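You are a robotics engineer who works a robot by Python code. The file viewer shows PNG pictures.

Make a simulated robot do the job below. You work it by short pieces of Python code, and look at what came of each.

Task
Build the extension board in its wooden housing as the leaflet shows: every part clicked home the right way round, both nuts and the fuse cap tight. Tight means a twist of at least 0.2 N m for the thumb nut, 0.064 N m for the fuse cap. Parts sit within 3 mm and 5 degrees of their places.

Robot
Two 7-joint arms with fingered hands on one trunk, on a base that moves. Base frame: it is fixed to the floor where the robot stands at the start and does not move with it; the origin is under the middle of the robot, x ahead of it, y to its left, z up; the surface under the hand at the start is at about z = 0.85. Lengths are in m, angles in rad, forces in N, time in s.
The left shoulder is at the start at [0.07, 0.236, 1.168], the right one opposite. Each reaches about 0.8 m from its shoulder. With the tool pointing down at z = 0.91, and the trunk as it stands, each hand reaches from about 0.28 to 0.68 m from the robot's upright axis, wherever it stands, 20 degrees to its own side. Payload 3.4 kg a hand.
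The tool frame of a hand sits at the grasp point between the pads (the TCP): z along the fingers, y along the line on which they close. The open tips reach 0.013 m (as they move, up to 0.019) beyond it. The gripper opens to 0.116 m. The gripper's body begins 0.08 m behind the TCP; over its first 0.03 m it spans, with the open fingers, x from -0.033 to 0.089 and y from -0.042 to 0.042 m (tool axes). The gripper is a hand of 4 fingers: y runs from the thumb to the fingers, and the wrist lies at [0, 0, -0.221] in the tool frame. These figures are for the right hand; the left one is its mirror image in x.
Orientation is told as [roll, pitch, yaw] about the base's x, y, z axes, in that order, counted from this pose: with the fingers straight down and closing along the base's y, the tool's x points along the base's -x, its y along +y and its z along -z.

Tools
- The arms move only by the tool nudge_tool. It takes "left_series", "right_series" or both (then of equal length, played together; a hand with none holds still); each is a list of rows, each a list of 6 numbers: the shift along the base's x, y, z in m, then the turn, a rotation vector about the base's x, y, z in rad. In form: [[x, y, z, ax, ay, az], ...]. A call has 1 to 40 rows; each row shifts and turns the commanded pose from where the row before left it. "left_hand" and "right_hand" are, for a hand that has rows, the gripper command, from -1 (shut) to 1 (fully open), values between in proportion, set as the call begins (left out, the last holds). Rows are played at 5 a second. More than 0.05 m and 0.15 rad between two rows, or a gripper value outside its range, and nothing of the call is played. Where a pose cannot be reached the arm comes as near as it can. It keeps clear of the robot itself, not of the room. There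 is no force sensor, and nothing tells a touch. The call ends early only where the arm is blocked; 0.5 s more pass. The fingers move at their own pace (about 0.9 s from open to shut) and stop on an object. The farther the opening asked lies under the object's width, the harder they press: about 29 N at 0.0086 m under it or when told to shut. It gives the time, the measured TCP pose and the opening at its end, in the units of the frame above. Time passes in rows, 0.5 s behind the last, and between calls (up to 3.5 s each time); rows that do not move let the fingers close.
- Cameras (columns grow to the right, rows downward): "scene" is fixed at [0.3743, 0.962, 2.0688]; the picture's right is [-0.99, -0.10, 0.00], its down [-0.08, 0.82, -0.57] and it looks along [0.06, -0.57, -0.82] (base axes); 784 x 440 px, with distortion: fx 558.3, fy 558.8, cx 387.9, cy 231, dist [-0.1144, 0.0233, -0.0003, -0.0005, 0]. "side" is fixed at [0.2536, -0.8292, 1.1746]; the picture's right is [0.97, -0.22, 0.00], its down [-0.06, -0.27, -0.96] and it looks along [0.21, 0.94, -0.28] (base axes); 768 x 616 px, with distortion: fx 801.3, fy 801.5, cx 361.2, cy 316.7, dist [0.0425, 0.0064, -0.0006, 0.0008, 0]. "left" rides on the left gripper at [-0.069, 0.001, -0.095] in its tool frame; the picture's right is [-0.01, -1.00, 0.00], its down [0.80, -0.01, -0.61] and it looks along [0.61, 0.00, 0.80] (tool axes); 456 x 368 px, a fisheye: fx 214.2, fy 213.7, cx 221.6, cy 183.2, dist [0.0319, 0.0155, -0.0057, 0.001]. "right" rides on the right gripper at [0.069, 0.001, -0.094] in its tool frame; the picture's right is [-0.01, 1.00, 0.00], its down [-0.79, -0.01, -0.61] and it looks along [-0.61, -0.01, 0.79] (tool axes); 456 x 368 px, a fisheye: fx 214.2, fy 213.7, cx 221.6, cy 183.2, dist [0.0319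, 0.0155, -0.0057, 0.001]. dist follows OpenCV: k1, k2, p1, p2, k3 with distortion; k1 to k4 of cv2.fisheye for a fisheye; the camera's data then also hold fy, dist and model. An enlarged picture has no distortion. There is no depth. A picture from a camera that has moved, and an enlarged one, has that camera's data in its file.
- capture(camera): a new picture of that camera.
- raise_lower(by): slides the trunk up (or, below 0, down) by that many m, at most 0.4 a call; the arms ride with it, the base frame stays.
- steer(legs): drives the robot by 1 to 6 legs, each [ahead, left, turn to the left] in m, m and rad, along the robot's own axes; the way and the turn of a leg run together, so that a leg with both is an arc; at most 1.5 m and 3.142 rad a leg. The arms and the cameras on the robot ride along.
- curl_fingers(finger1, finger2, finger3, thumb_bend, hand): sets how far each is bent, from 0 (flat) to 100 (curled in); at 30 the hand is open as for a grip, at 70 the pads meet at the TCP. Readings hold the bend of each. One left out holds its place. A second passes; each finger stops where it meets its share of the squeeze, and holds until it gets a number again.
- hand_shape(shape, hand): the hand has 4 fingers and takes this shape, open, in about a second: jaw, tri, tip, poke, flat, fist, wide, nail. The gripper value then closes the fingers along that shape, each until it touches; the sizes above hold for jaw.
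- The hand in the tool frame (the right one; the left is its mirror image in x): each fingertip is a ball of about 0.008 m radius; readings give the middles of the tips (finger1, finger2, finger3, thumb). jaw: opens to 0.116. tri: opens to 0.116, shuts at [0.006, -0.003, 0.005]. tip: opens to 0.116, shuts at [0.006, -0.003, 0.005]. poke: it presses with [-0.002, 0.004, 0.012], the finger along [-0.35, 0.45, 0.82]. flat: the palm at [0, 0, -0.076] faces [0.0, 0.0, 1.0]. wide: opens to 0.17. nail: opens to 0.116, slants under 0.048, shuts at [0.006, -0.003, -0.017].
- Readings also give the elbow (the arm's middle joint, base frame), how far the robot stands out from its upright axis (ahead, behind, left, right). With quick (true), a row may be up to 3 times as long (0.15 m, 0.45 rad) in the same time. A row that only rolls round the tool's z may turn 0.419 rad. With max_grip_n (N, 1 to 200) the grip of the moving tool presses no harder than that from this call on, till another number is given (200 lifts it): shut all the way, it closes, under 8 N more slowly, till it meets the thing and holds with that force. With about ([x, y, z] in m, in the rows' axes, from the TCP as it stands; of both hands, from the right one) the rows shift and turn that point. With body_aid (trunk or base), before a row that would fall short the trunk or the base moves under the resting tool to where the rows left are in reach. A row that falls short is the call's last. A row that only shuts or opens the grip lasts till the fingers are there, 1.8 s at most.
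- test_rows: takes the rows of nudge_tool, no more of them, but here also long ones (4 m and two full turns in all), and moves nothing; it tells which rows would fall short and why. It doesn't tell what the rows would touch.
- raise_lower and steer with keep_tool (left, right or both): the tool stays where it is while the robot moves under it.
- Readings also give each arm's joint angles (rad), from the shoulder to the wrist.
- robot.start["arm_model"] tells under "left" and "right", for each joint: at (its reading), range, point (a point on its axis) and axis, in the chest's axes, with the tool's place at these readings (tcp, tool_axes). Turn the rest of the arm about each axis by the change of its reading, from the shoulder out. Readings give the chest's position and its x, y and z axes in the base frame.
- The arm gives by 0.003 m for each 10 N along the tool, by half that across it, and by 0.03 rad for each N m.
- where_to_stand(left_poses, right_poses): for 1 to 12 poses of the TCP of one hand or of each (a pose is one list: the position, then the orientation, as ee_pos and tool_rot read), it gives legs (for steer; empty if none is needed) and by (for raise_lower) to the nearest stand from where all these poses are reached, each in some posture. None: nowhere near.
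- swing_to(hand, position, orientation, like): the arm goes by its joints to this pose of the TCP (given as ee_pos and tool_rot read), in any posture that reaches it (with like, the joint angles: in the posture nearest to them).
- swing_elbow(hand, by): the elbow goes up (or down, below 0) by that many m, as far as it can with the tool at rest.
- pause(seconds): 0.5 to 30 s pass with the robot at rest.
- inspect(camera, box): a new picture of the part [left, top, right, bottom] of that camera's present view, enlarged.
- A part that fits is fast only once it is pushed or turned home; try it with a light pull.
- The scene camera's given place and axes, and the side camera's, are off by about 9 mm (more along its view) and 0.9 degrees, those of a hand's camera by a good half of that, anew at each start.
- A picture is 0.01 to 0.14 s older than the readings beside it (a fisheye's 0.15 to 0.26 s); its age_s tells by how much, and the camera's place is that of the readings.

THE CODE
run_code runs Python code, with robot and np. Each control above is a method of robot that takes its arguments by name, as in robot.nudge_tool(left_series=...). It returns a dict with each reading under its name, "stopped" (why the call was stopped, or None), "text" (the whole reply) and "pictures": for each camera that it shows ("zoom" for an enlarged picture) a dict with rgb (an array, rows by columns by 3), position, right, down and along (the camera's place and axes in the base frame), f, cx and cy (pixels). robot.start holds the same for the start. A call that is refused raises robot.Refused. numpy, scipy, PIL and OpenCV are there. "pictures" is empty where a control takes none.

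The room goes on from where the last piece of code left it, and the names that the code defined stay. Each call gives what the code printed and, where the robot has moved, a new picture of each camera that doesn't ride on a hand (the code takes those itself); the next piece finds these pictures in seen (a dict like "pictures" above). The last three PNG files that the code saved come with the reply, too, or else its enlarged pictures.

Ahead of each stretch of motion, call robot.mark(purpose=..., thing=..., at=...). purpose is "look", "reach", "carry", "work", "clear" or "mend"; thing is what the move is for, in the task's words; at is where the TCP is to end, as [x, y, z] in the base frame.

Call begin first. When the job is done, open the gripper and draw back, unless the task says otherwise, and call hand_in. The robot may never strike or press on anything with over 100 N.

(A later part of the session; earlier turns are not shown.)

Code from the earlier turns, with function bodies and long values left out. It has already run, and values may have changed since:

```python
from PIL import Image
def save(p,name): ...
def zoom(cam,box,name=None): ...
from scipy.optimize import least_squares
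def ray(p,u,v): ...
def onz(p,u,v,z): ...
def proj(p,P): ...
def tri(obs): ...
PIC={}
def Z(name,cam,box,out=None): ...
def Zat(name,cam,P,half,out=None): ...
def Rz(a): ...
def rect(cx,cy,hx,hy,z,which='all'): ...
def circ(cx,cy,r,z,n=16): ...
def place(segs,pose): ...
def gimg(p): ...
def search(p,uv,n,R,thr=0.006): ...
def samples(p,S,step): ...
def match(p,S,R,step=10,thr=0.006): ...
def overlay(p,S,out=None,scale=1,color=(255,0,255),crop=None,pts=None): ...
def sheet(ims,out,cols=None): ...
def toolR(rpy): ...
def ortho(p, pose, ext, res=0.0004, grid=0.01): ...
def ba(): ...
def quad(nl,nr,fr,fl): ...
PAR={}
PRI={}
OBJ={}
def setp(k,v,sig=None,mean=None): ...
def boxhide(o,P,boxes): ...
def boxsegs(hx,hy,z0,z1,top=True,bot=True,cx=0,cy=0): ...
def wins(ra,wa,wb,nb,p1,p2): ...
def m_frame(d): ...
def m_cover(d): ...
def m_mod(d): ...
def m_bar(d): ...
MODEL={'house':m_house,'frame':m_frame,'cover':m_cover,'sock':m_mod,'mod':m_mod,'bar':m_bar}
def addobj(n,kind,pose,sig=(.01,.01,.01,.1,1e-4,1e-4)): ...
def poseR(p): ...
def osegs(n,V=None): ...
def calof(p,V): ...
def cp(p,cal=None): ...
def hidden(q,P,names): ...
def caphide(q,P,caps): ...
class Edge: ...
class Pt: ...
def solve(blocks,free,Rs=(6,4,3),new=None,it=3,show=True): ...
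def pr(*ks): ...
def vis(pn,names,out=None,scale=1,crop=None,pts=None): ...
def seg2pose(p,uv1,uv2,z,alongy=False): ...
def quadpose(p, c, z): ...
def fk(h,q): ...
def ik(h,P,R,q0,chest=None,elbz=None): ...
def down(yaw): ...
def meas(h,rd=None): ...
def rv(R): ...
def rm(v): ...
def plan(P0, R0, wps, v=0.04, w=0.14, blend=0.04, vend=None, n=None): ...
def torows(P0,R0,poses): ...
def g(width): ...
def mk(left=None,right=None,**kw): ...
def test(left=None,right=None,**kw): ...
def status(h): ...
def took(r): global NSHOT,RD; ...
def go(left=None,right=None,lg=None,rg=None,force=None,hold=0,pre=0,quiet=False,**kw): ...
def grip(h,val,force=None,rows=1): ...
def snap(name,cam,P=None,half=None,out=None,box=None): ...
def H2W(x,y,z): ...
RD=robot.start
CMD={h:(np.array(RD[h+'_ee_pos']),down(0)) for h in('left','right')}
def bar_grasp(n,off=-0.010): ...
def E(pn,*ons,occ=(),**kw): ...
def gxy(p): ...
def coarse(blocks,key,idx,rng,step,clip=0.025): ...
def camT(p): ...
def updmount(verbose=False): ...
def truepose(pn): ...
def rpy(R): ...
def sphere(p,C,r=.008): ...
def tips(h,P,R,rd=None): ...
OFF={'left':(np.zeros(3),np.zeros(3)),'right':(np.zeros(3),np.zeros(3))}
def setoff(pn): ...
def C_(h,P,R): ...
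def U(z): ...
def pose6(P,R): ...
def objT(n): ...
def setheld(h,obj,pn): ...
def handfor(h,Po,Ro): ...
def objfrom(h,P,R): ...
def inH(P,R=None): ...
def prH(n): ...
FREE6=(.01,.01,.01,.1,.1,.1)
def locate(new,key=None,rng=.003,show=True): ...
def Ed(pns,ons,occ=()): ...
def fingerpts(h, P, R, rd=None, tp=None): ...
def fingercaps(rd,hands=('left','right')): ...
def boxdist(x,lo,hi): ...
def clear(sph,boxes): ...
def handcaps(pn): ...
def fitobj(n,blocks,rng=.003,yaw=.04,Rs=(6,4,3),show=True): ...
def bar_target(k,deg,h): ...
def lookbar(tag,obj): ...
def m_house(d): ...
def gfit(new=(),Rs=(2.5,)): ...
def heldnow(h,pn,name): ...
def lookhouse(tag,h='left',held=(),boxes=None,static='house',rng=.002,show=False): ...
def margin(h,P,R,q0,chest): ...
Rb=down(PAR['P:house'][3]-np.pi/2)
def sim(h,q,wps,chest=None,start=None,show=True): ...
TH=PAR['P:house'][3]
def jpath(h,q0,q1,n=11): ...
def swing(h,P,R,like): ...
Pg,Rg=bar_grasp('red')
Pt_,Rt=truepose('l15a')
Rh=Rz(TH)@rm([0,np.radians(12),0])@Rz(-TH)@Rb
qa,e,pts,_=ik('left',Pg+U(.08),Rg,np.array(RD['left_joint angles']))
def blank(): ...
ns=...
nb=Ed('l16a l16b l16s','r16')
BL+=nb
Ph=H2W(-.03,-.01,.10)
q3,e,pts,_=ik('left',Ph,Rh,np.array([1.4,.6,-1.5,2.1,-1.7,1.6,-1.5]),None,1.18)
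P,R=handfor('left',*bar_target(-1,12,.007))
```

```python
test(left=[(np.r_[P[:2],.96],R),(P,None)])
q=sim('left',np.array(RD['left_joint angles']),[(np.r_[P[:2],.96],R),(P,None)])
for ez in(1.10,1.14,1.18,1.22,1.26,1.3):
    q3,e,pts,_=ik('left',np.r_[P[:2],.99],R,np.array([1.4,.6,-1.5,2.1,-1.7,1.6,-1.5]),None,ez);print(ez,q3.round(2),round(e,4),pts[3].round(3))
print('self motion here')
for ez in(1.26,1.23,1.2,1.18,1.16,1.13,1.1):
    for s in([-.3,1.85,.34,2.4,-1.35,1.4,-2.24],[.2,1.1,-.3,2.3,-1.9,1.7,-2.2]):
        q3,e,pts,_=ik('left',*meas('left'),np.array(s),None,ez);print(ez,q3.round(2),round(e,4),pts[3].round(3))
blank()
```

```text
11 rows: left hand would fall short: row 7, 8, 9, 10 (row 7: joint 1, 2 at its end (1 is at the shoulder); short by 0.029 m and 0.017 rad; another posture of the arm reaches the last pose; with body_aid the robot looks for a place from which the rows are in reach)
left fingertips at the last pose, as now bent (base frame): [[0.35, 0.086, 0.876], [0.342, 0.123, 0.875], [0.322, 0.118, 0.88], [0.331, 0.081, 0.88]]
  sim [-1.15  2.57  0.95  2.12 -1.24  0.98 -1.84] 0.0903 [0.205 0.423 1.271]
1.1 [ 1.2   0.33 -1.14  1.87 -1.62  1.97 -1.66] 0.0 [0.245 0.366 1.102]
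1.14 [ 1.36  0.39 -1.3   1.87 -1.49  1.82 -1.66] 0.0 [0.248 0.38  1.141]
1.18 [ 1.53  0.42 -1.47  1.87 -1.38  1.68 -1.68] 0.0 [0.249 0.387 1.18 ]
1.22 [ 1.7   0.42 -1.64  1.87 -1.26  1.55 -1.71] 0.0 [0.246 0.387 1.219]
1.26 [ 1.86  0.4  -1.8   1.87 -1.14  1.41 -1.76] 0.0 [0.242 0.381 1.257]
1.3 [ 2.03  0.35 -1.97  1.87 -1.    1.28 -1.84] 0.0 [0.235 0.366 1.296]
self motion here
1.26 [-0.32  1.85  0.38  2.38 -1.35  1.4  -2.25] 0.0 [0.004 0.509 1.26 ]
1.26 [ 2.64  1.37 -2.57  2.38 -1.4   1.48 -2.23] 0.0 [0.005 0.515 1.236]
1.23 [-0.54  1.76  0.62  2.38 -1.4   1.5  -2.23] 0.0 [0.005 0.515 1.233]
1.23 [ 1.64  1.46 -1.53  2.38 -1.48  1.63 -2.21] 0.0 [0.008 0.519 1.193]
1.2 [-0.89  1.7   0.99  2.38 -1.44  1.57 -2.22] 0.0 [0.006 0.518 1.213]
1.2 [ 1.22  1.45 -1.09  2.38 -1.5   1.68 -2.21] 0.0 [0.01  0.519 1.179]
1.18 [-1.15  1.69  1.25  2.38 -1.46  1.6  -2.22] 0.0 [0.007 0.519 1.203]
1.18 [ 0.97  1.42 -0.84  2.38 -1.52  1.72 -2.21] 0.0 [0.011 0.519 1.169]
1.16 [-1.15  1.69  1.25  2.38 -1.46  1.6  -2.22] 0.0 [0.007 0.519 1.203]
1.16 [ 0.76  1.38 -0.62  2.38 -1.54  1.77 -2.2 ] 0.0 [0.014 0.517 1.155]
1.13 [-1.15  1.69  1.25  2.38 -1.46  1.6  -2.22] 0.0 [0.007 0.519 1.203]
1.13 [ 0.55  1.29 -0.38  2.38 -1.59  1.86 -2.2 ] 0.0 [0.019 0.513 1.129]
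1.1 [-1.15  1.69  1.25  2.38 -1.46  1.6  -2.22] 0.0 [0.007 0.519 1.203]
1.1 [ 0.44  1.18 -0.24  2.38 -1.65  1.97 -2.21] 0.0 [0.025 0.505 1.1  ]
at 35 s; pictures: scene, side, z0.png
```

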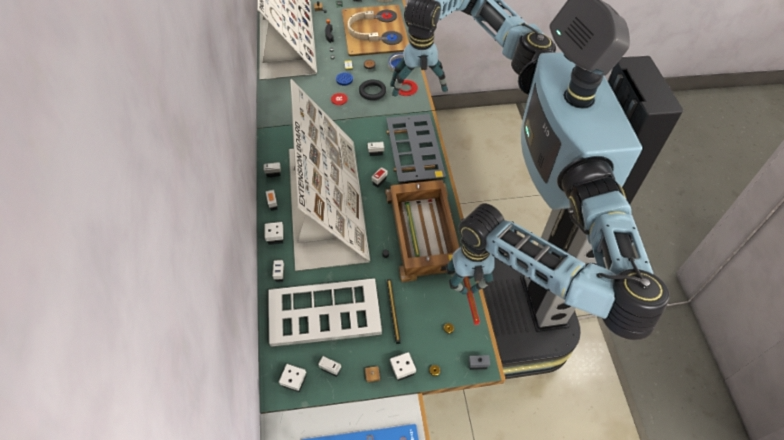

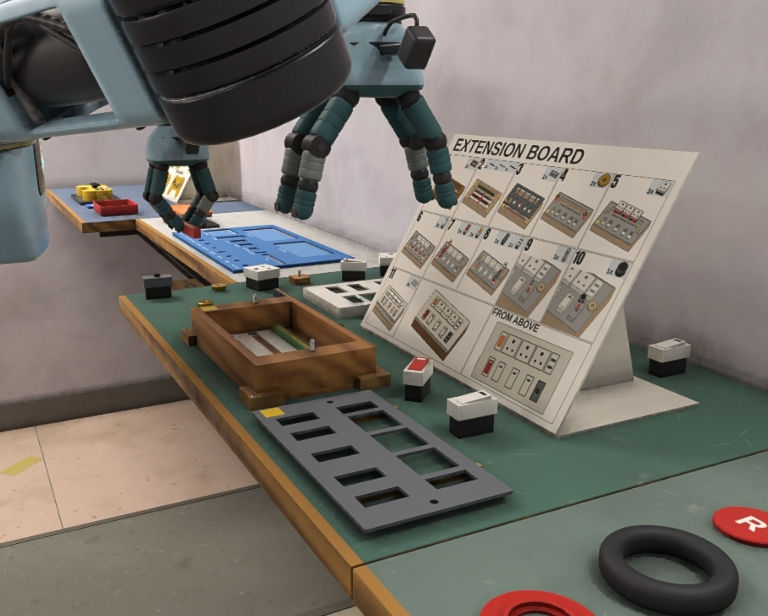

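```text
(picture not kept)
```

```python
q0=np.array(RD['left_joint angles'])
def pathinfo(h,q0,q1):
    c=np.array(RD['chest position']);y=RD['robot x, y, heading'][2];zs=[];ts=[]
    for u in np.linspace(0,1,21):
        p,R,pts,_=fk(h,q0+(q1-q0)*u);zs.append(p[2]+c[2]);ts.append(np.arccos(-R[2,2]))
    return round(min(zs),3),round(max(ts),2)
done=False
for Pq,Rq,ez in[(np.r_[P[:2],1.01],R,1.13),(np.r_[P[:2],1.01],Rb,1.15),(np.array([.315,.19,1.01]),Rb,1.15),(np.array([.30,.25,1.01]),Rb,1.14)]:
    q3,e,pts,_=ik('left',Pq,Rq,np.array([1.2,.6,-1.2,2.1,-1.7,1.8,-1.7]),None,ez);print(Pq,q3.round(2),round(e,4),pathinfo('left',q0,q3))
    try: swing('left',Pq,Rq,q3);done=True;break
    except robot.Refused as ex: print('refused',ex)
```

```text
[0.3363 0.1021 1.01  ] [ 1.31  0.35 -1.19  1.87 -1.51  1.93 -1.64] 0.0 (np.float64(0.976), np.float64(0.51))
refused it found no way there; nothing moved
code46:5: RuntimeWarning: invalid value encountered in arccos
  p,R,pts,_=fk(h,q0+(q1-q0)*u);zs.append(p[2]+c[2]);ts.append(np.arccos(-R[2,2]))
[0.3363 0.1021 1.01  ] [ 1.39  0.4  -1.27  2.02 -1.62  1.85 -1.54] 0.0 (np.float64(0.979), np.float64(0.43))
refused it found no way there; nothing moved
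[0.315 0.19  1.01 ] [ 1.35  0.74 -1.2   2.22 -1.57  1.84 -1.69] 0.0 (np.float64(0.986), np.float64(0.3))
refused it found no way there; nothing moved
[0.3  0.25 1.01] [ 1.22  0.96 -1.05  2.3  -1.56  1.88 -1.85] 0.0 (np.float64(0.99), np.float64(0.19))
refused it found no way there; nothing moved
at 35 s; pictures: scene, side
```

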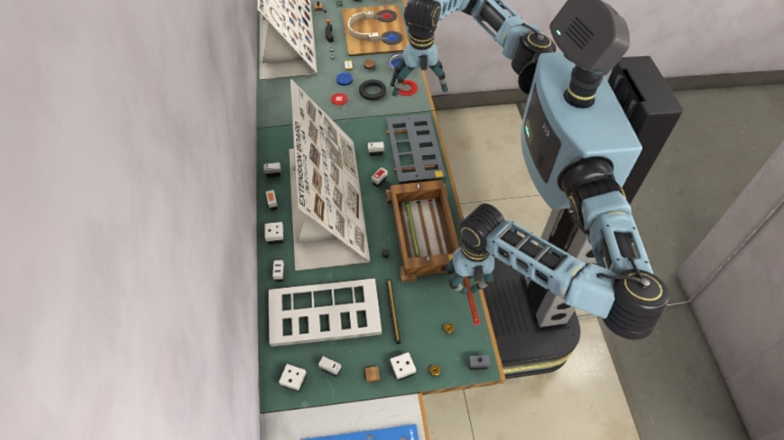

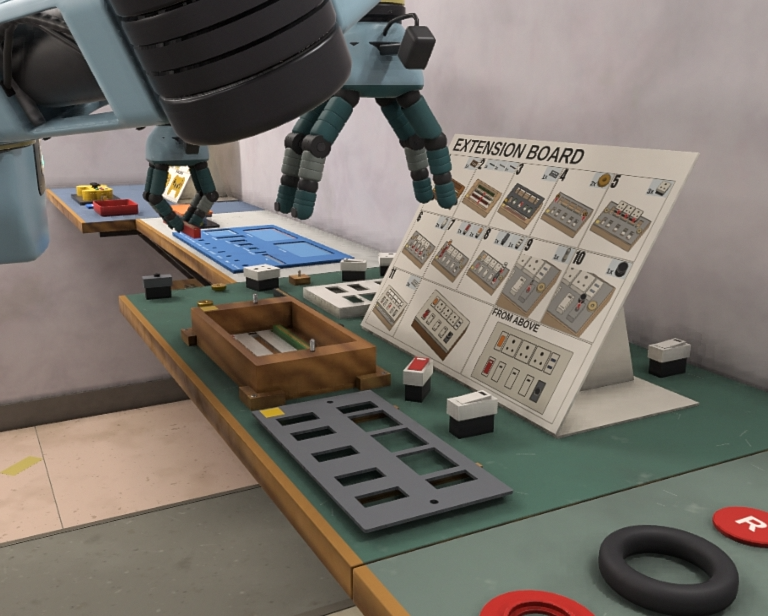

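```python
from scipy.optimize import brentq
P0,R0=meas('left');c=np.array(RD['chest position']);yaw=RD['robot x, y, heading'][2]
def singular_shift(j1):
    # joint 2 at the singular angle; free: joints 3..7 and the shift along b
    def f(x):
        q=np.r_[j1,x[0],x[1:6]];p,R,pts,ax=fk('left',q)
        return np.r_[(Rz(yaw)@p+c-P0-Rz(TH)@[0,x[6],0])*100,rv(Rz(yaw)@R@R0.T)*30,np.cross(ax[0],ax[2])*30]
    s=least_squares(f,np.r_[1.57,-j1+.1,2.35,-1.45,1.6,-2.3,.03]);return s.x,np.abs(s.fun).max()
for j1 in(-.3,0,.3): print(singular_shift(j1))
```

```text
(array([ 1.5709,  0.4096,  2.3527, -1.4831,  1.6439, -2.3551,  0.0363]), np.float64(0.0006744741514625173))
(array([ 1.5709,  0.1096,  2.3528, -1.4832,  1.6438, -2.355 ,  0.0363]), np.float64(0.0007055499708832037))
(array([ 1.5709, -0.1905,  2.3528, -1.4832,  1.6438, -2.355 ,  0.0363]), np.float64(0.0006736011126452536))
at 35 s; pictures: none, as the robot has not moved
```

```python
robot.mark(purpose='mend',thing='red bar',at=(P0+Rz(TH)@[0,.0363,0]).tolist())
go(left=[(CMD['left'][0]+Rz(TH)@[0,.0363,0],None)])
r=robot.swing_elbow(hand='left',by=-0.14);took(r);print(r['text']);status('left');blank()
```

```text
left t=36.2 [0.2497 0.3818 0.9937] [-0.004 -0.011 -1.335] w 0.0064 meas-cmd [ 0.9 -0.8 -1.8] [-1.7  2.5  0. ]
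    q [-0.1   1.51  0.24  2.36 -1.51  1.7  -2.35] elb [-0.0206, 0.5183, 1.1772]
time: 37.4
left_ee_pos: [0.2492, 0.3817, 0.9941]
left_tool_rot: [-0.002, -0.011, -1.335]
left_width: 0.0062
left_shape: jaw
left_bend: [68.0, 69.0, 69.0, 68.0]
left_fingertips: [[-0.0187, 0.0113, 0.004], [0.0195, 0.0109, 0.0045], [0.0191, -0.0104, 0.0046], [-0.019, -0.0092, 0.0033]]
left_joint angles: [0.136, 1.185, 0.099, 2.367, -1.672, 2.002, -2.354]
left_elbow: [-0.001, 0.5019, 1.0908]
left hand out of reach, approached as far as the arm can: row 1
right_ee_pos: [0.4075, -0.1789, 1.0913]
right_tool_rot: [0.0, -0.001, 1.809]
right_width: 0.1161
right_shape: jaw
right_bend: [30.0, 30.0, 30.0, 30.0]
right_fingertips: [[0.0188, 0.0657, 0.0048], [-0.0187, 0.0656, 0.005], [-0.0187, -0.0662, 0.0049], [0.0191, -0.0654, 0.0055]]
right_joint angles: [1.681, 1.279, -1.241, 2.208, 1.866, -1.895, -2.166]
right_elbow: [0.2788, -0.4381, 1.2111]
trunk travel left (down, up): [-0.693, 0.247]
robot x, y, heading: [0.002, 0.0037, 0.232]
stands out: [0.432, 0.263, 0.567, 0.558]
chest position: [0.0025, 0.0007, 1.1866]
chest axes: [[0.9734, 0.2292, -0.0018], [-0.2292, 0.9734, 0.0], [0.0018, 0.0005, 1.0]]
  left t=37.4 [0.2492 0.3817 0.9941] [-0.002 -0.011 -1.335] w 0.0062 meas-cmd [ 0.4 -0.9 -1.4] [-1.2  0.6  0.1]
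at 37 s; pictures: scene, side, z0.png
```

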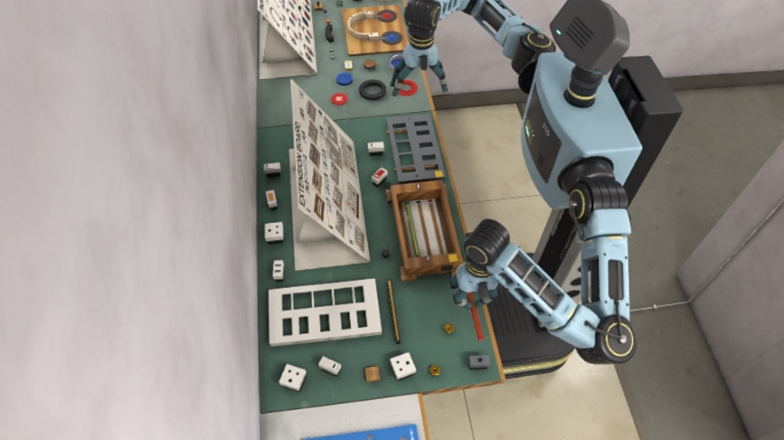

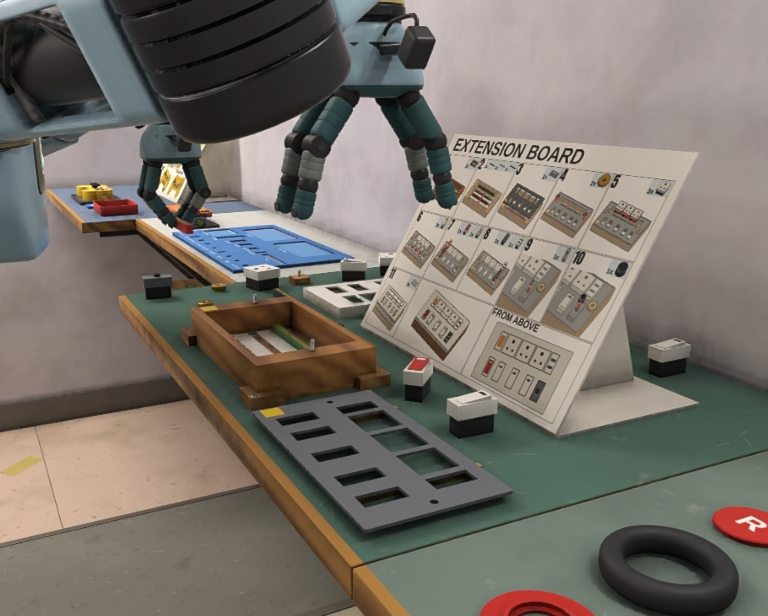

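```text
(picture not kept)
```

```python
robot.mark(purpose='carry',thing='red bar',at=H2W(-.03,-.01,-.02).tolist())
CMD['left']=meas('left');OFF['left']=(np.zeros(3),np.zeros(3))
P,R=handfor('left',*bar_target(-1,12,.008))
w=[(np.r_[P[:2],.945],R),(P,None)]
r=test(left=w,blend=.02)
if 'every row' in r['text']:
    go(left=w,blend=.02)
    addobj('r5','bar',np.zeros(4))
    ns=lookhouse('l17',held=['r5'],rng=.003);print('target',inH(*bar_target(-1,12,.008)))
    sheet([vis(n,['house','r5']) for n in ns[:2]],'z2.png',2)
```

```text
11 rows: every row is in reach
left fingertips at the last pose, as now bent (base frame): [[0.35, 0.087, 0.878], [0.34, 0.123, 0.878], [0.321, 0.119, 0.882], [0.33, 0.082, 0.882]]
  left t=40.9 [0.3354 0.1021 0.886 ] [-0.205 -0.003 -1.35 ] w 0.0062 meas-cmd [-0.9 -0.   3.3] [ 1.7  3.4 -3.1]
    q [ 1.23  0.41 -1.49  1.84 -1.68  1.63 -1.73] elb [0.2373, 0.387, 1.1024]
 fit [0.19 0.68 0.41 0.21 0.49] [-0.8  2.1  0.5  5.5  4.8  2. ]
 true left [0.3353 0.1041 0.8849] [-0.2075 -0.0086 -1.3476] true-cmd [-0.97  2.    2.26] [-4.3  4.6 -0.7]
  r5 in housing frame mm [-29.76   2.17 -11.02] rot mrad [ -3.2 214.9  -1.4] +- [0.]
target (array([-0.0293,  0.    , -0.0132]), array([-0.    ,  0.2094, -0.    ]))
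at 41 s; pictures: scene, side, z2.png
```

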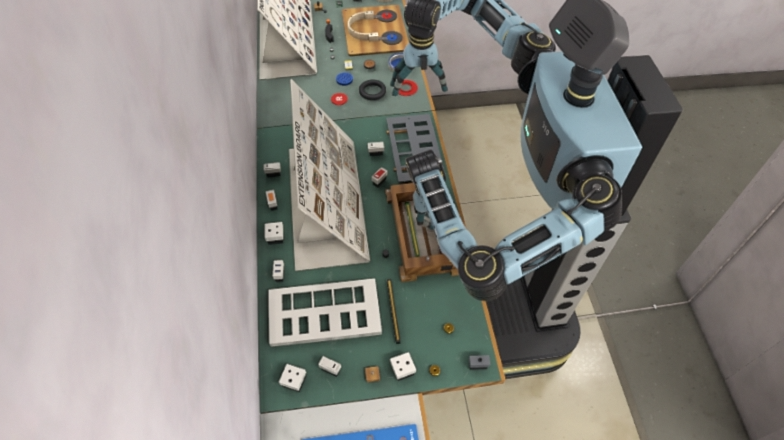

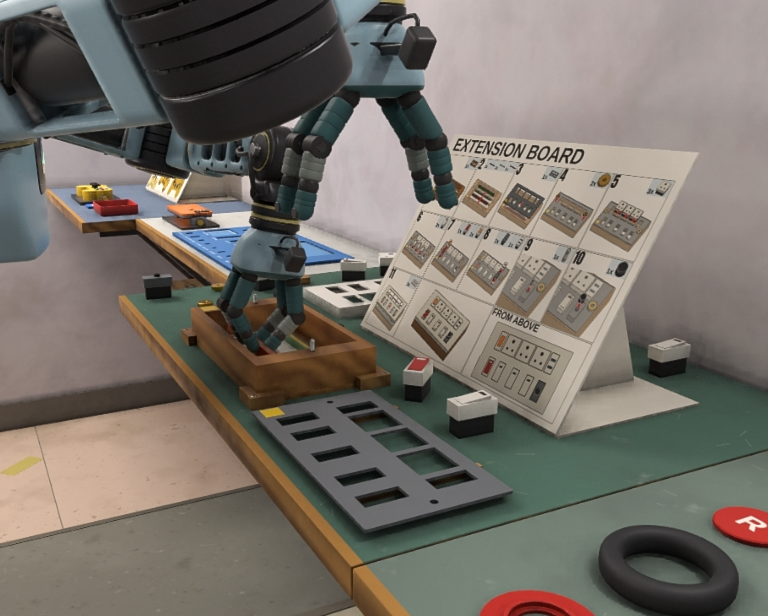

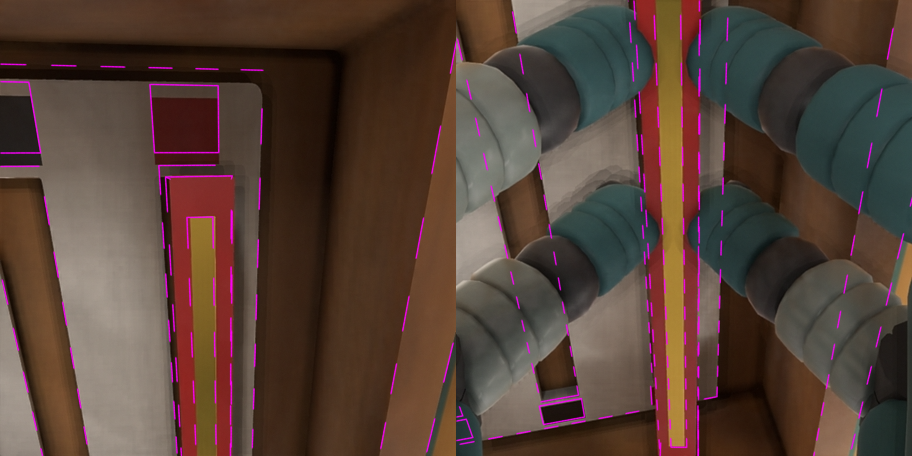

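```python
lib=r'''
def inl(blocks):
    return sum(np.exp(-(b.res(PAR)*.7/.8)**2).sum()*min(1,60/max(len(b.m[0]),1))**.3 for b in blocks if len(b.m[0]))
def endw(blocks):
    # score that weighs each model edge alike, so that short end edges count
    s=0
    for b in blocks:
        if len(b.m[0])==0: continue
        e=np.exp(-(b.res(PAR)*.7/.8)**2)
        for i in np.unique(b.m[0]): k=b.m[0]==i;s+=e[k].sum()/np.sqrt(k.sum())
    return s
def locate(new,key=None,rng=.003,show=True):
    key=key or 'S:'+PIC[new[0].pn]['shot'];m,s=PRI[key];base=PAR[key].copy();PRI[key]=(m,np.array(s)*3)
    p=PIC[new[0].pn];Rc=camT(p)[1];starts=[]
    if rng:
        coarse(new,key,(0,1,2),(rng,rng,rng*.67),(rng/6,rng/6,rng*.33));b0=PAR[key].copy()
        hz=np.array(p['along'])*[1,1,0];hz/=np.linalg.norm(hz)
        for d in(0,-.002,.002,-.001,.001): starts.append(b0+np.r_[Rc.T@hz*d,0,0,0])
    starts.append(base);best=(-1,None)
    for st_ in starts:
        PAR[key]=st_.copy();solve(new,[key],Rs=(6,4,2.5),it=2,show=False);sc=endw(new)
        if sc>best[0]: best=(sc,PAR[key].copy())
    PAR[key]=best[1];solve(new,[key],Rs=(2.5,2.5),show=show);PRI[key]=(m,s)
    if show: pr(key)
def refit_held(h,obj,pns,occ=(),skip=(),sig=(.0005,.0005,.0003,.005,.004,.004),Rs=(5,3),keep=False):
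    pns=pns.split() if isinstance(pns,str) else pns;ref=[p for p in pns if PIC[p]['cam']==h][0]
    addobj(obj,OBJ[obj],pose6(*objfrom(h,*truepose(ref))),sig)
    nb=[Edge(p,obj,occ,skip=skip) for p in pns];solve(nb,['P:'+obj],Rs=Rs);setheld(h,obj,ref);prH(obj)
    if keep: BL.extend(nb)
'''
open('lib9.py','w').write(lib); exec(lib)
new=[b for b in BL if b.pn.startswith('l17')];locate(new,rng=.003);setoff('l17a')
BARSKIP=[4,5,6,7,8,9,10,11]
refit_held('left','r5','l17a l17b l17e',skip=BARSKIP)
sheet([vis(n,['house','r5']) for n in ns[:2]],'z2.png',2)
```

```text
l17a/house n158 0.11; l17b/house n125 0.16; l17c/house n198 0.14; l17d/house n41 0.15; l17e/house n186 0.14
S:left25 [-0.5  0.1 -0.8 -0.2  2.6  0.5] +- [0.16 0.09 0.04 0.43 1.03 0.83]
 true left [0.3357 0.1024 0.8851] [-0.2048 -0.0029 -1.349 ] true-cmd [-0.56  0.24  2.49] [ 1.8  3.3 -2.1]
l17a/r5 n56 0.12; l17b/r5 n168 0.17; l17e/r5 n146 0.15
 in hand [11.29  0.49  1.63] [   -3.2     7.4 -1580.2]
  r5 in housing frame mm [-29.75   0.22 -11.04] rot mrad [  2.2 212.3  -8. ] +- [0.04 0.04 0.19 0.36 2.58 3.99]
at 41 s; pictures: z2.png
```

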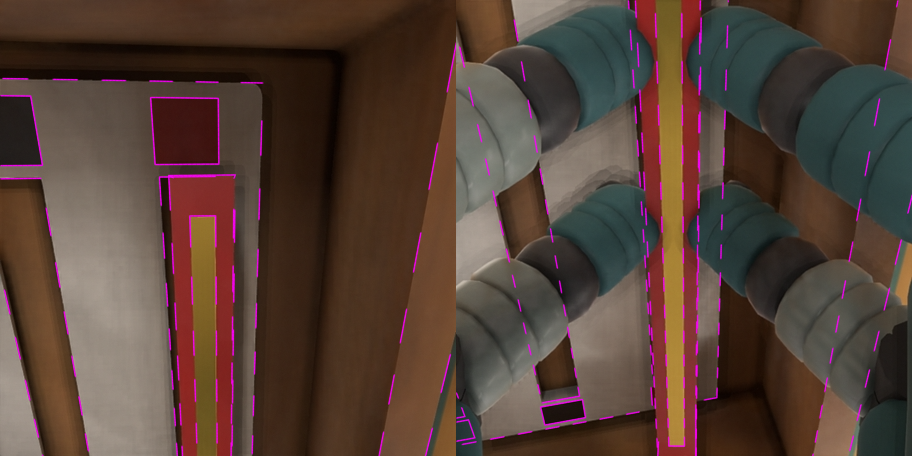

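```python
P,R=handfor('left',*bar_target(-1,12,.0014))
go(left=[C_('left',P,R)],v=.004)
ns=lookhouse('l18',held=['r5'],rng=.0015);refit_held('left','r5','l18a l18b l18e',skip=BARSKIP);print('target',inH(*bar_target(-1,12,.0014)))
snap('l18z','left',box=[190,20,252,82])
sheet([vis(n,['house','r5']) for n in['l18z','l18b']],'z2.png',2)
```

```text
left t=42.1 [0.3359 0.1019 0.876 ] [-0.197 -0.001 -1.341] w 0.0064 meas-cmd [-1.  -0.2  2.1] [ 6.8 -0.7 -2.5]
    q [ 1.22  0.42 -1.5   1.84 -1.7   1.61 -1.73] elb [0.233, 0.3844, 1.1004]
 fit [0.11 0.09 0.09 0.15 0.19] [ 0.5 -0.2 -1.3 -1.1  1.5  0.9]
 true left [0.3361 0.1023 0.8768] [-0.1983 -0.0026 -1.3404] true-cmd [-0.82  0.24  2.95] [ 5.   0.2 -1.9]
  r5 in housing frame mm [-29.54   0.06 -19.36] rot mrad [  2.5 205.7   0.7] +- [0.04 0.04 0.19 0.36 2.58 3.99]
l18a/r5 n56 0.12; l18b/r5 n165 0.16; l18e/r5 n142 0.15
 in hand [11.18  0.41  1.86] [   -5.2     7.7 -1580.8]
  r5 in housing frame mm [-29.66  -0.05 -19.57] rot mrad [  4.6 206.    1.3] +- [0.03 0.05 0.19 0.36 2.62 3.99]
target (array([-0.0293,  0.    , -0.0198]), array([-0.    ,  0.2094, -0.    ]))
at 42 s; pictures: scene, side, z2.png
```

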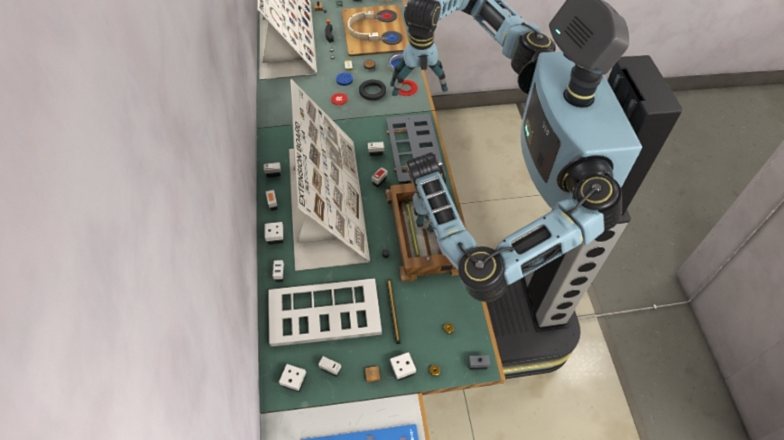

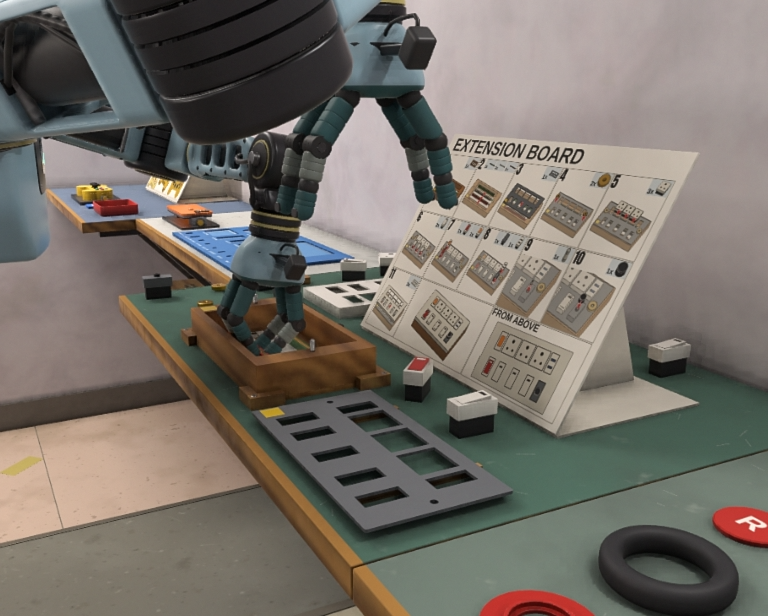

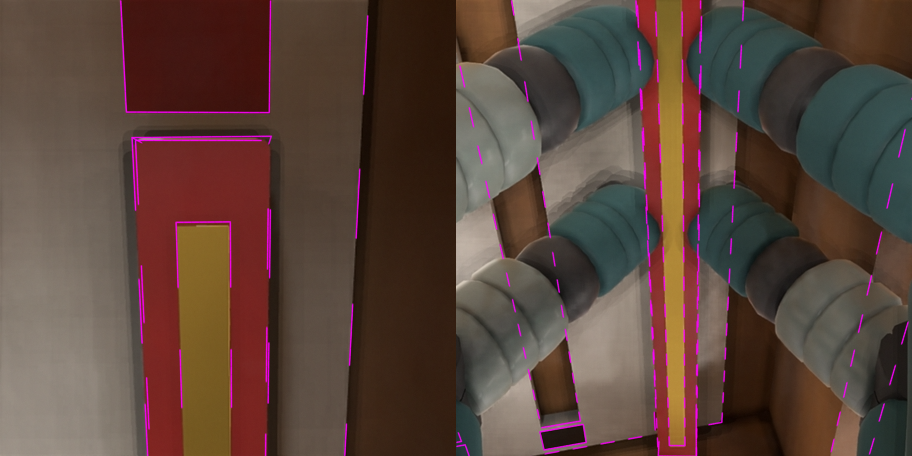

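```python
grip('left',g(.0125))
Pp=H2W(-.032+.0055,0,-.026+.0095+.005)
robot.mark(purpose='work',thing='red bar',at=Pp.tolist())
w=[(CMD['left'][0]+U(.012)+Rz(TH)@[.003,0,0],None),C_('left',Pp+U(.012),Rb)]
go(left=w,v=.015,w=.1,blend=.005)
def m_house(d,_m=m_house):
    s,b=_m(d);return s,b+[([-.047,-.099,-.045],[.047,.099,-.0347])]
MODEL['house']=m_house
def checkbar(tag,k,name):
    ns=lookhouse(tag,held=[],rng=.003)
    snap(tag+'s','side',H2W(0.0,.03,-.02),40);snap(tag+'t','scene',H2W(0.0,.0,-.02),40)
    addobj(name,'bar',np.r_[H2W(k*.032,0,-.025),PAR['P:house'][3]],(.002,.002,.003,.02,.03,.03))
    nb=[Edge(tag+c,name,['house'],skip=[4,5,6,7]) for c in 'abest']
    fitobj(name,nb,rng=0,Rs=(8,6,4,3));prH(name)
    sheet([vis(tag+c,['house',name]) for c in'ab']+[vis(tag+'s',['house',name],crop=(60,80,516,536))],'z1.png',3)
checkbar('l19',-1,'r19')
```

```text
left t=43.4 [0.3359 0.1022 0.8757] [-0.195 -0.004 -1.34 ] w 0.0131 meas-cmd [-1.   0.1  1.8] [ 4.4 -3.3 -1.5]
  left t=44.9 [0.3361 0.1149 0.8931] [-0.001 -0.005 -1.331] w 0.0122 meas-cmd [-1.3  1.2  1.1] [-0.1  0.   0.5]
    q [ 1.27  0.49 -1.52  2.04 -1.85  1.6  -1.6 ] elb [0.2272, 0.4043, 1.1118]
 fit [0.16 0.27 0.14 0.14 0.3 ] [-1.6 -0.4 -1.2  0.6  5.7  7.8]
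 true left [0.337  0.1134 0.8938] [-0.0083 -0.0048 -1.3338] true-cmd [-0.42 -0.36  1.79] [-1.6  7.1 -2.4]
l19a/r19 n90 0.18; l19b/r19 n137 0.16; l19e/r19 n98 0.23; l19s/r19 n67 0.51; l19t/r19 n101 0.25
  r19 in housing frame mm [-32.    -0.42 -24.64] rot mrad [ 0.3 -4.7 -4.1] +- [0.02 0.05 0.04 0.36 1.31 7.78]
at 45 s; pictures: scene, side, z1.png
```

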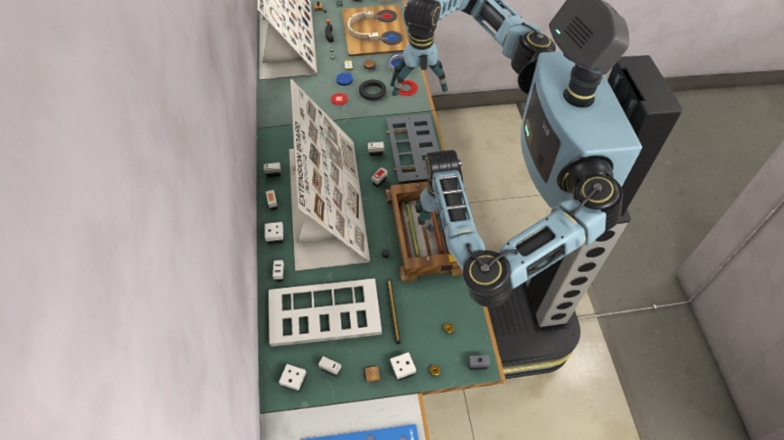

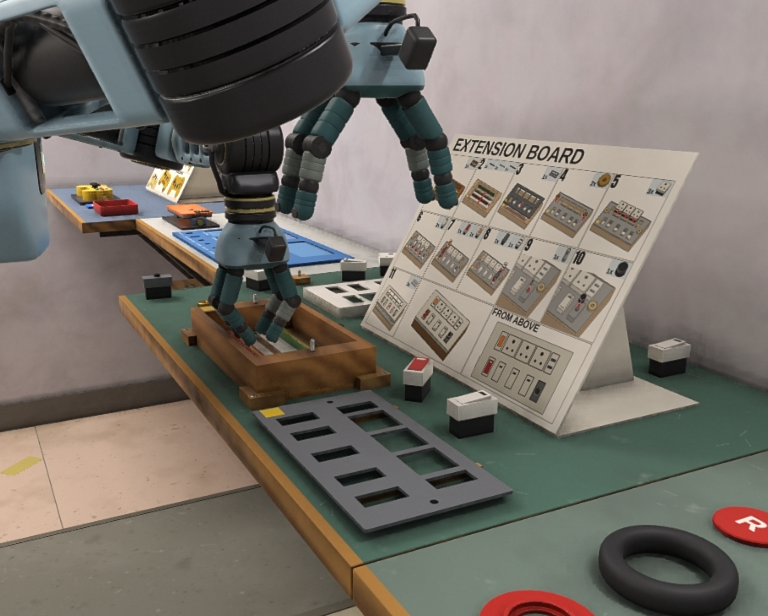

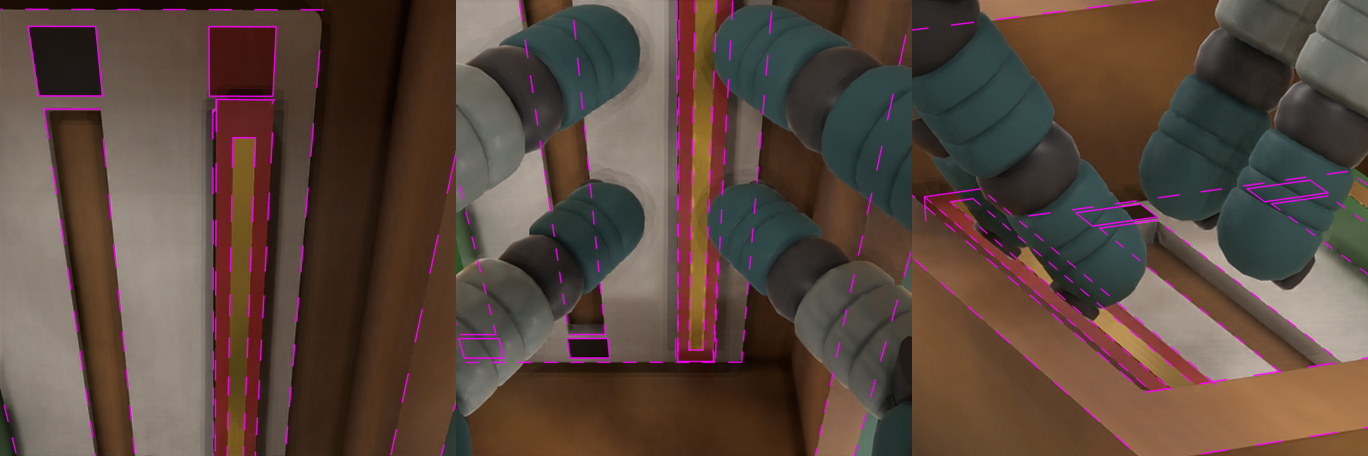

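```python
def press(h,Pp,R,depth=.007,close=True,force=20,vis_=False):
    Pc,Rc=C_(h,Pp,R);P0,R0=CMD[h]
    poses=plan(P0,R0,[(Pc+U(.003),Rc)],v=.01)+[(Pc+U(z),Rc) for z in np.linspace(.003,-depth,int(np.ceil((depth+.003)/.003))+1)[1:]]+[(Pc-U(depth),Rc)]
    a={h+'_series':torows(P0,R0,poses)}
    if close: a[h+'_hand']=-1;a['max_grip_n']=force
    r=robot.nudge_tool(**a);took(r);CMD[h]=poses[-1];status(h)
    if r.get('stopped') or [k for k in r if 'out of reach' in k]: print(r['text']);CMD[h]=meas(h);raise RuntimeError('stopped')
    print('  TCP over seat mm %.1f, force about %.0f N'%((meas(h)[0][2]-Pp[2])*1000,(meas(h)[0][2]-CMD[h][0][2]-OFF[h][0][2])/.0003))
press('left',Pp,Rb)
robot.mark(purpose='clear',thing='red bar',at=(Pp+U(.055)).tolist())
go(left=[C_('left',Pp+U(.055),Rb)],v=.03)
checkbar('l20',-1,'r20')
```

```text
left t=46.1 [0.3341 0.114  0.8835] [ 0.006  0.003 -1.331] w 0.0 meas-cmd [-2.9 -0.4  9.3] [2.8 2.  0. ]
  TCP over seat mm 0.5, force about 25 N
  left t=47.5 [0.3361 0.1151 0.9375] [ 0.008  0.001 -1.331] w 0.0 meas-cmd [-0.9  0.7  1.3] [ 1.3 -0.4  0. ]
    q [ 1.34  0.48 -1.45  2.07 -1.76  1.68 -1.57] elb [0.2354, 0.4035, 1.1307]
 fit [0.09 0.18 0.17 0.17 0.18] [-0.1  0.6  1.   1.  -0.8 -0.6]
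 true left [0.3367 0.115  0.9369] [ 0.0089  0.0014 -1.3316] true-cmd [-0.36  0.61  0.75] [ 1.9 -1.2 -0.5]
l20a/r20 n104 0.20; l20b/r20 n38 0.26; l20e/r20 n32 0.21; l20s/r20 n133 0.88; l20t/r20 n74 0.27
  r20 in housing frame mm [-31.95  -0.08 -25.81] rot mrad [-1.5 -3.5 -1.4] +- [0.03 0.09 0.04 0.49 0.97 8.34]
at 47 s; pictures: scene, side, z1.png
```

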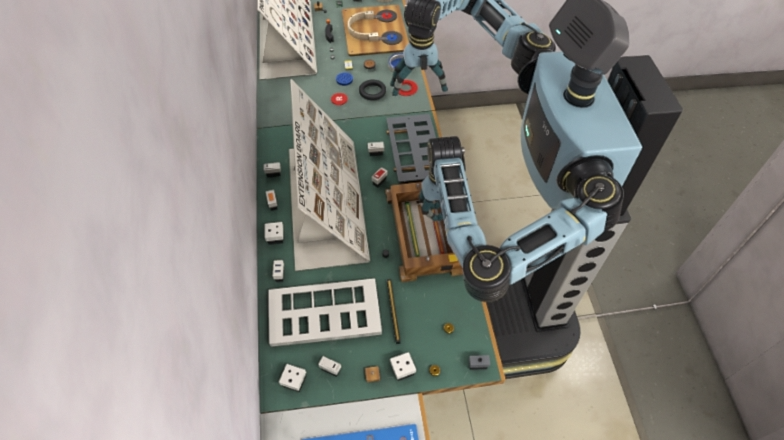

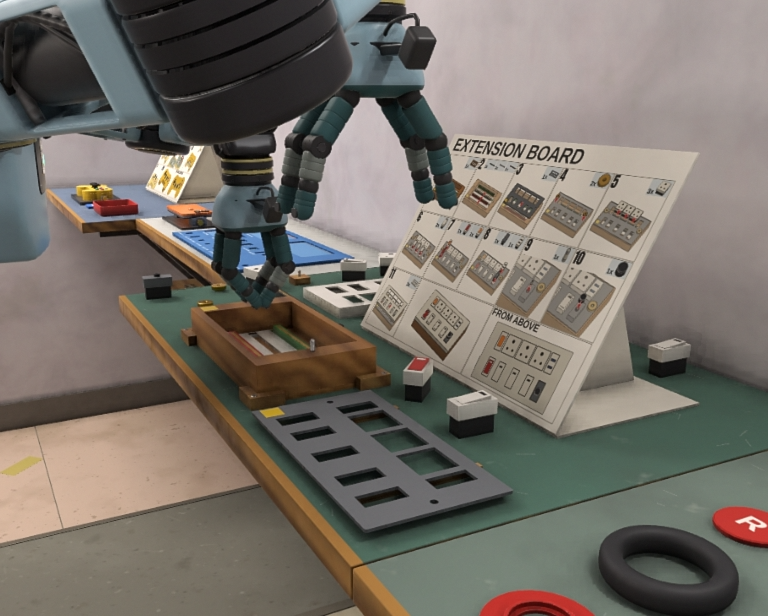

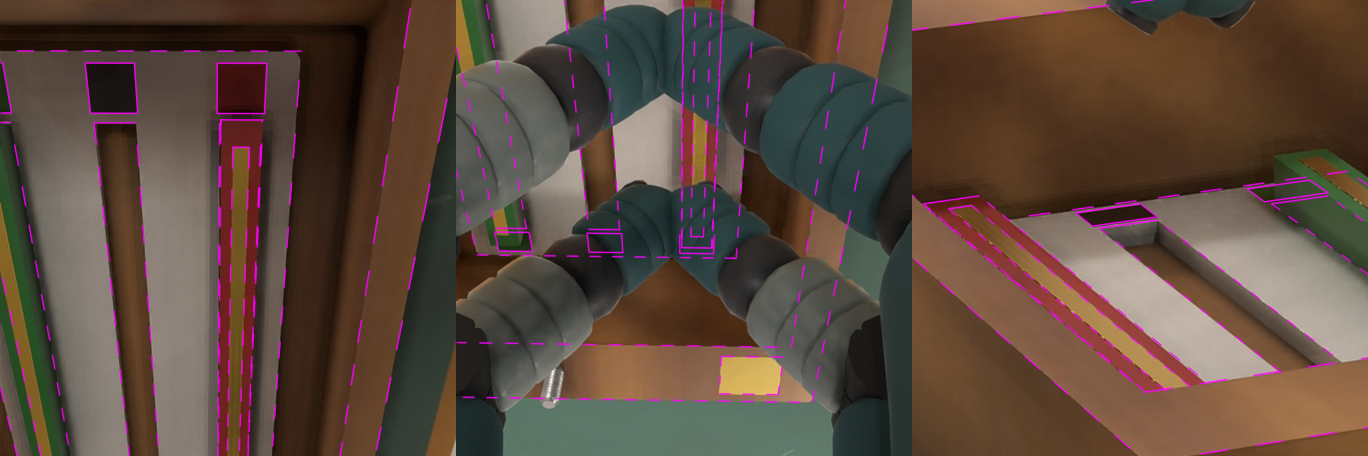

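```python
Pg,Rg=bar_grasp('black');Pg[2]=0.8626-0.0015+0.005
robot.mark(purpose='reach',thing='black bar',at=Pg.tolist())
go(left=[C_('left',np.r_[Pg[:2],.955],Rg),C_('left',Pg+U(.025),Rg)],lg=g(.018),blend=.03)
ns=lookhouse('l21',boxes=[[160,0,290,130],[160,120,285,255],[40,10,190,160]],static='black cover',rng=.003)
print(inH(PAR['P:black'][:3]),inH(PAR['P:cover'][:3]))
sheet([vis(n,['black','cover']) for n in ns],'z1.png',3)
```

```text
left t=50.1 [0.4248 0.3543 0.8924] [-0.001 -0.001 -1.339] w 0.0169 meas-cmd [0.5 1.3 2. ] [ 0.7 -0.5 -0.5]
    q [ 1.27  0.92 -1.41  1.68 -1.76  1.52 -2.39] elb [0.146, 0.4806, 1.1348]
 fit [0.13 0.07 0.1  0.06 0.36] [-1.2  1.3  1.1  1.2  1.   2.2]
 true left [0.4244 0.3557 0.8927] [-0.0046  0.0003 -1.3389] true-cmd [0.1  2.71 2.37] [ 1.2  3.4 -0.4]
[ 0.1151  0.2222 -0.0319] [ 0.2821  0.2036 -0.028 ]
at 50 s; pictures: scene, side, z1.png
```

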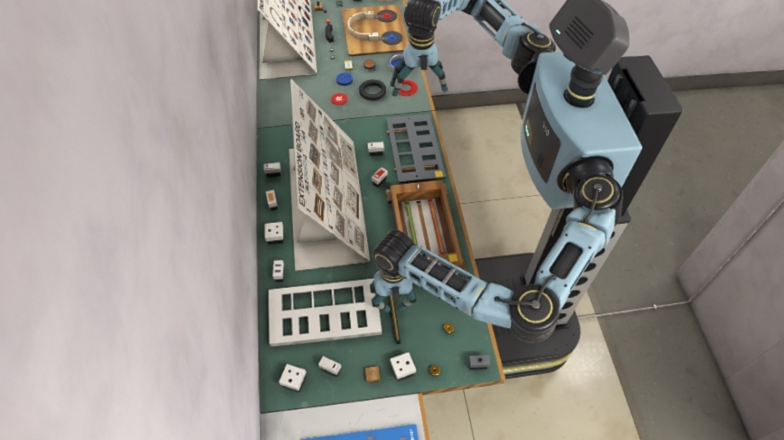

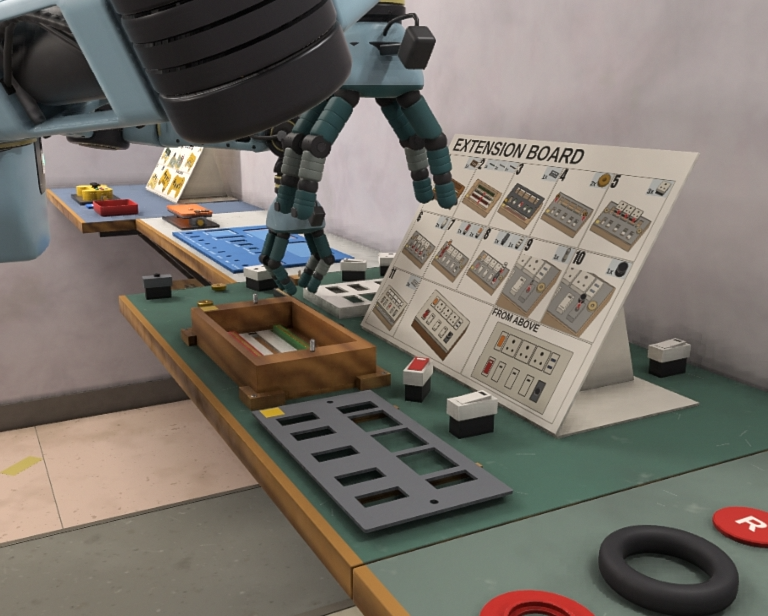

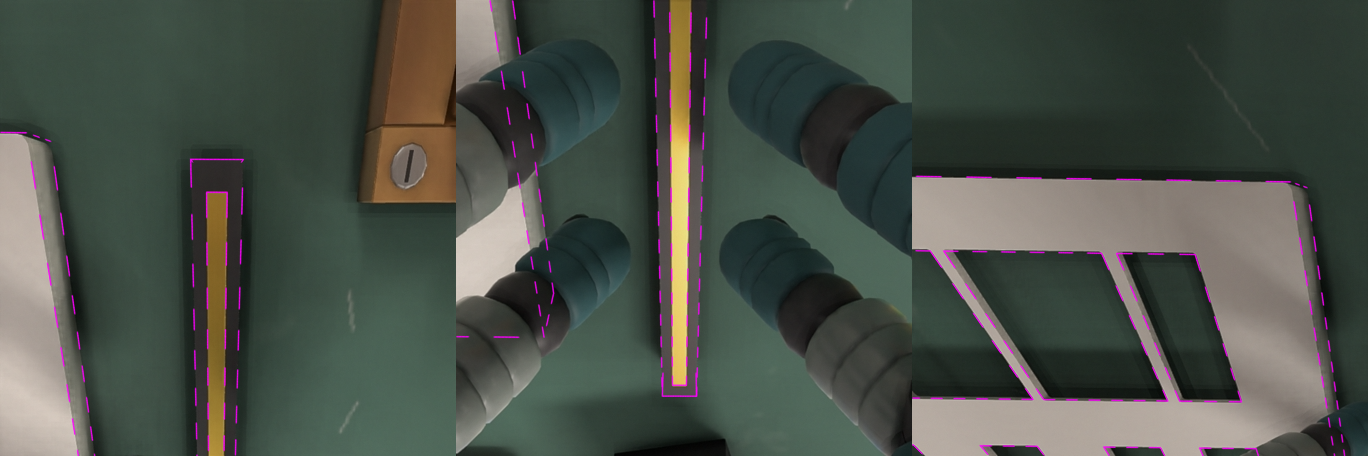

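```python
go(left=[C_('left',Pg,Rg)],v=.015)
ns=lookhouse('l22',boxes=[[160,0,290,130],[160,130,285,265],[40,10,190,160]],static='black cover',rng=.0015)
Pt_,Rt=truepose('l22a');err=Pt_-Pg;print('err',err*1000,rv(Rt@Rg.T)*1000)
if abs(err[2])>.0007 or abs((err@Rz(TH))[0])>.0015: go(left=[(C_('left',Pg,Rg)[0],None)])
grip('left',-1,force=15);print(RD['left_fingertips'])
robot.mark(purpose='carry',thing='black bar',at=H2W(0,-.01,-.02).tolist())
go(left=[(CMD['left'][0]+U(.075),None)],v=.03)
ns=lookhouse('l23',boxes=[[160,0,290,130],[160,130,285,265],[40,20,190,170],[250,0,400,110]],static='cover house',rng=.003)
snap('l23s','side',truepose('l23a')[0]+[0.01,-.03,0],45)
addobj('b23','bar',pose6(*objfrom('left',*truepose('l23a'))),FREE6)
nb=Ed('l23a l23b l23s','b23');fitobj('b23',nb);setheld('left','b23','l23a')
sheet([vis(n,['b23','house']) for n in['l23a','l23b']]+[vis('l23s',['b23'],crop=(156,80,612,536))],'z2.png',3)
```

```text
left t=51.2 [0.4243 0.3534 0.8649] [ 0.005 -0.002 -1.338] w 0.0169 meas-cmd [0.5 2.5 1.2] [ 0.4 -2.   0.7]
    q [ 1.23  0.9  -1.43  1.66 -1.8   1.46 -2.38] elb [0.1466, 0.4786, 1.128]
 fit [0.09 0.08 0.1  0.18 0.42] [-0.4  0.4 -0.5 -0.4 -0.6  0.9]
 true left [0.4239 0.3525 0.8663] [ 0.0023 -0.0017 -1.3396] true-cmd [0.04 1.61 2.61] [ 0.   0.7 -0.8]
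err [-0.0632 -1.0961  0.2427] [-1.1689 -2.6359 -0.4864]
  left t=52.4 [0.4242 0.3535 0.8647] [ 0.006 -0.002 -1.338] w 0.0067 meas-cmd [0.4 2.6 1. ] [ 0.6 -2.9  0.7]
[[-0.0184, 0.0117, 0.0041], [0.0197, 0.0111, 0.004], [0.0182, -0.0098, 0.0033], [-0.0191, -0.0101, 0.0035]]
  left t=53.8 [0.4225 0.3522 0.9386] [ 0.006 -0.002 -1.338] w 0.0067 meas-cmd [-1.3  1.3 -0.1] [ 0.6 -2.9  0.7]
    q [ 1.34  0.93 -1.35  1.73 -1.7   1.61 -2.37] elb [0.1422, 0.4839, 1.1507]
 fit [0.05 0.31 0.17 0.26] [-0.4 -1.2  1.2  0.3 -1.6  0.5]
 true left [0.4229 0.3523 0.938 ] [ 0.0063 -0.0021 -1.3393] true-cmd [-0.89  1.37 -0.73] [ 0.5 -3.2 -0.6]
l23a/b23 n60 0.33; l23b/b23 n205 0.33; l23s/b23 n67 0.38
 in hand [11.87  0.33  0.39] [    3.     19.9 -1570.7]
at 54 s; pictures: scene, side, z2.png
```

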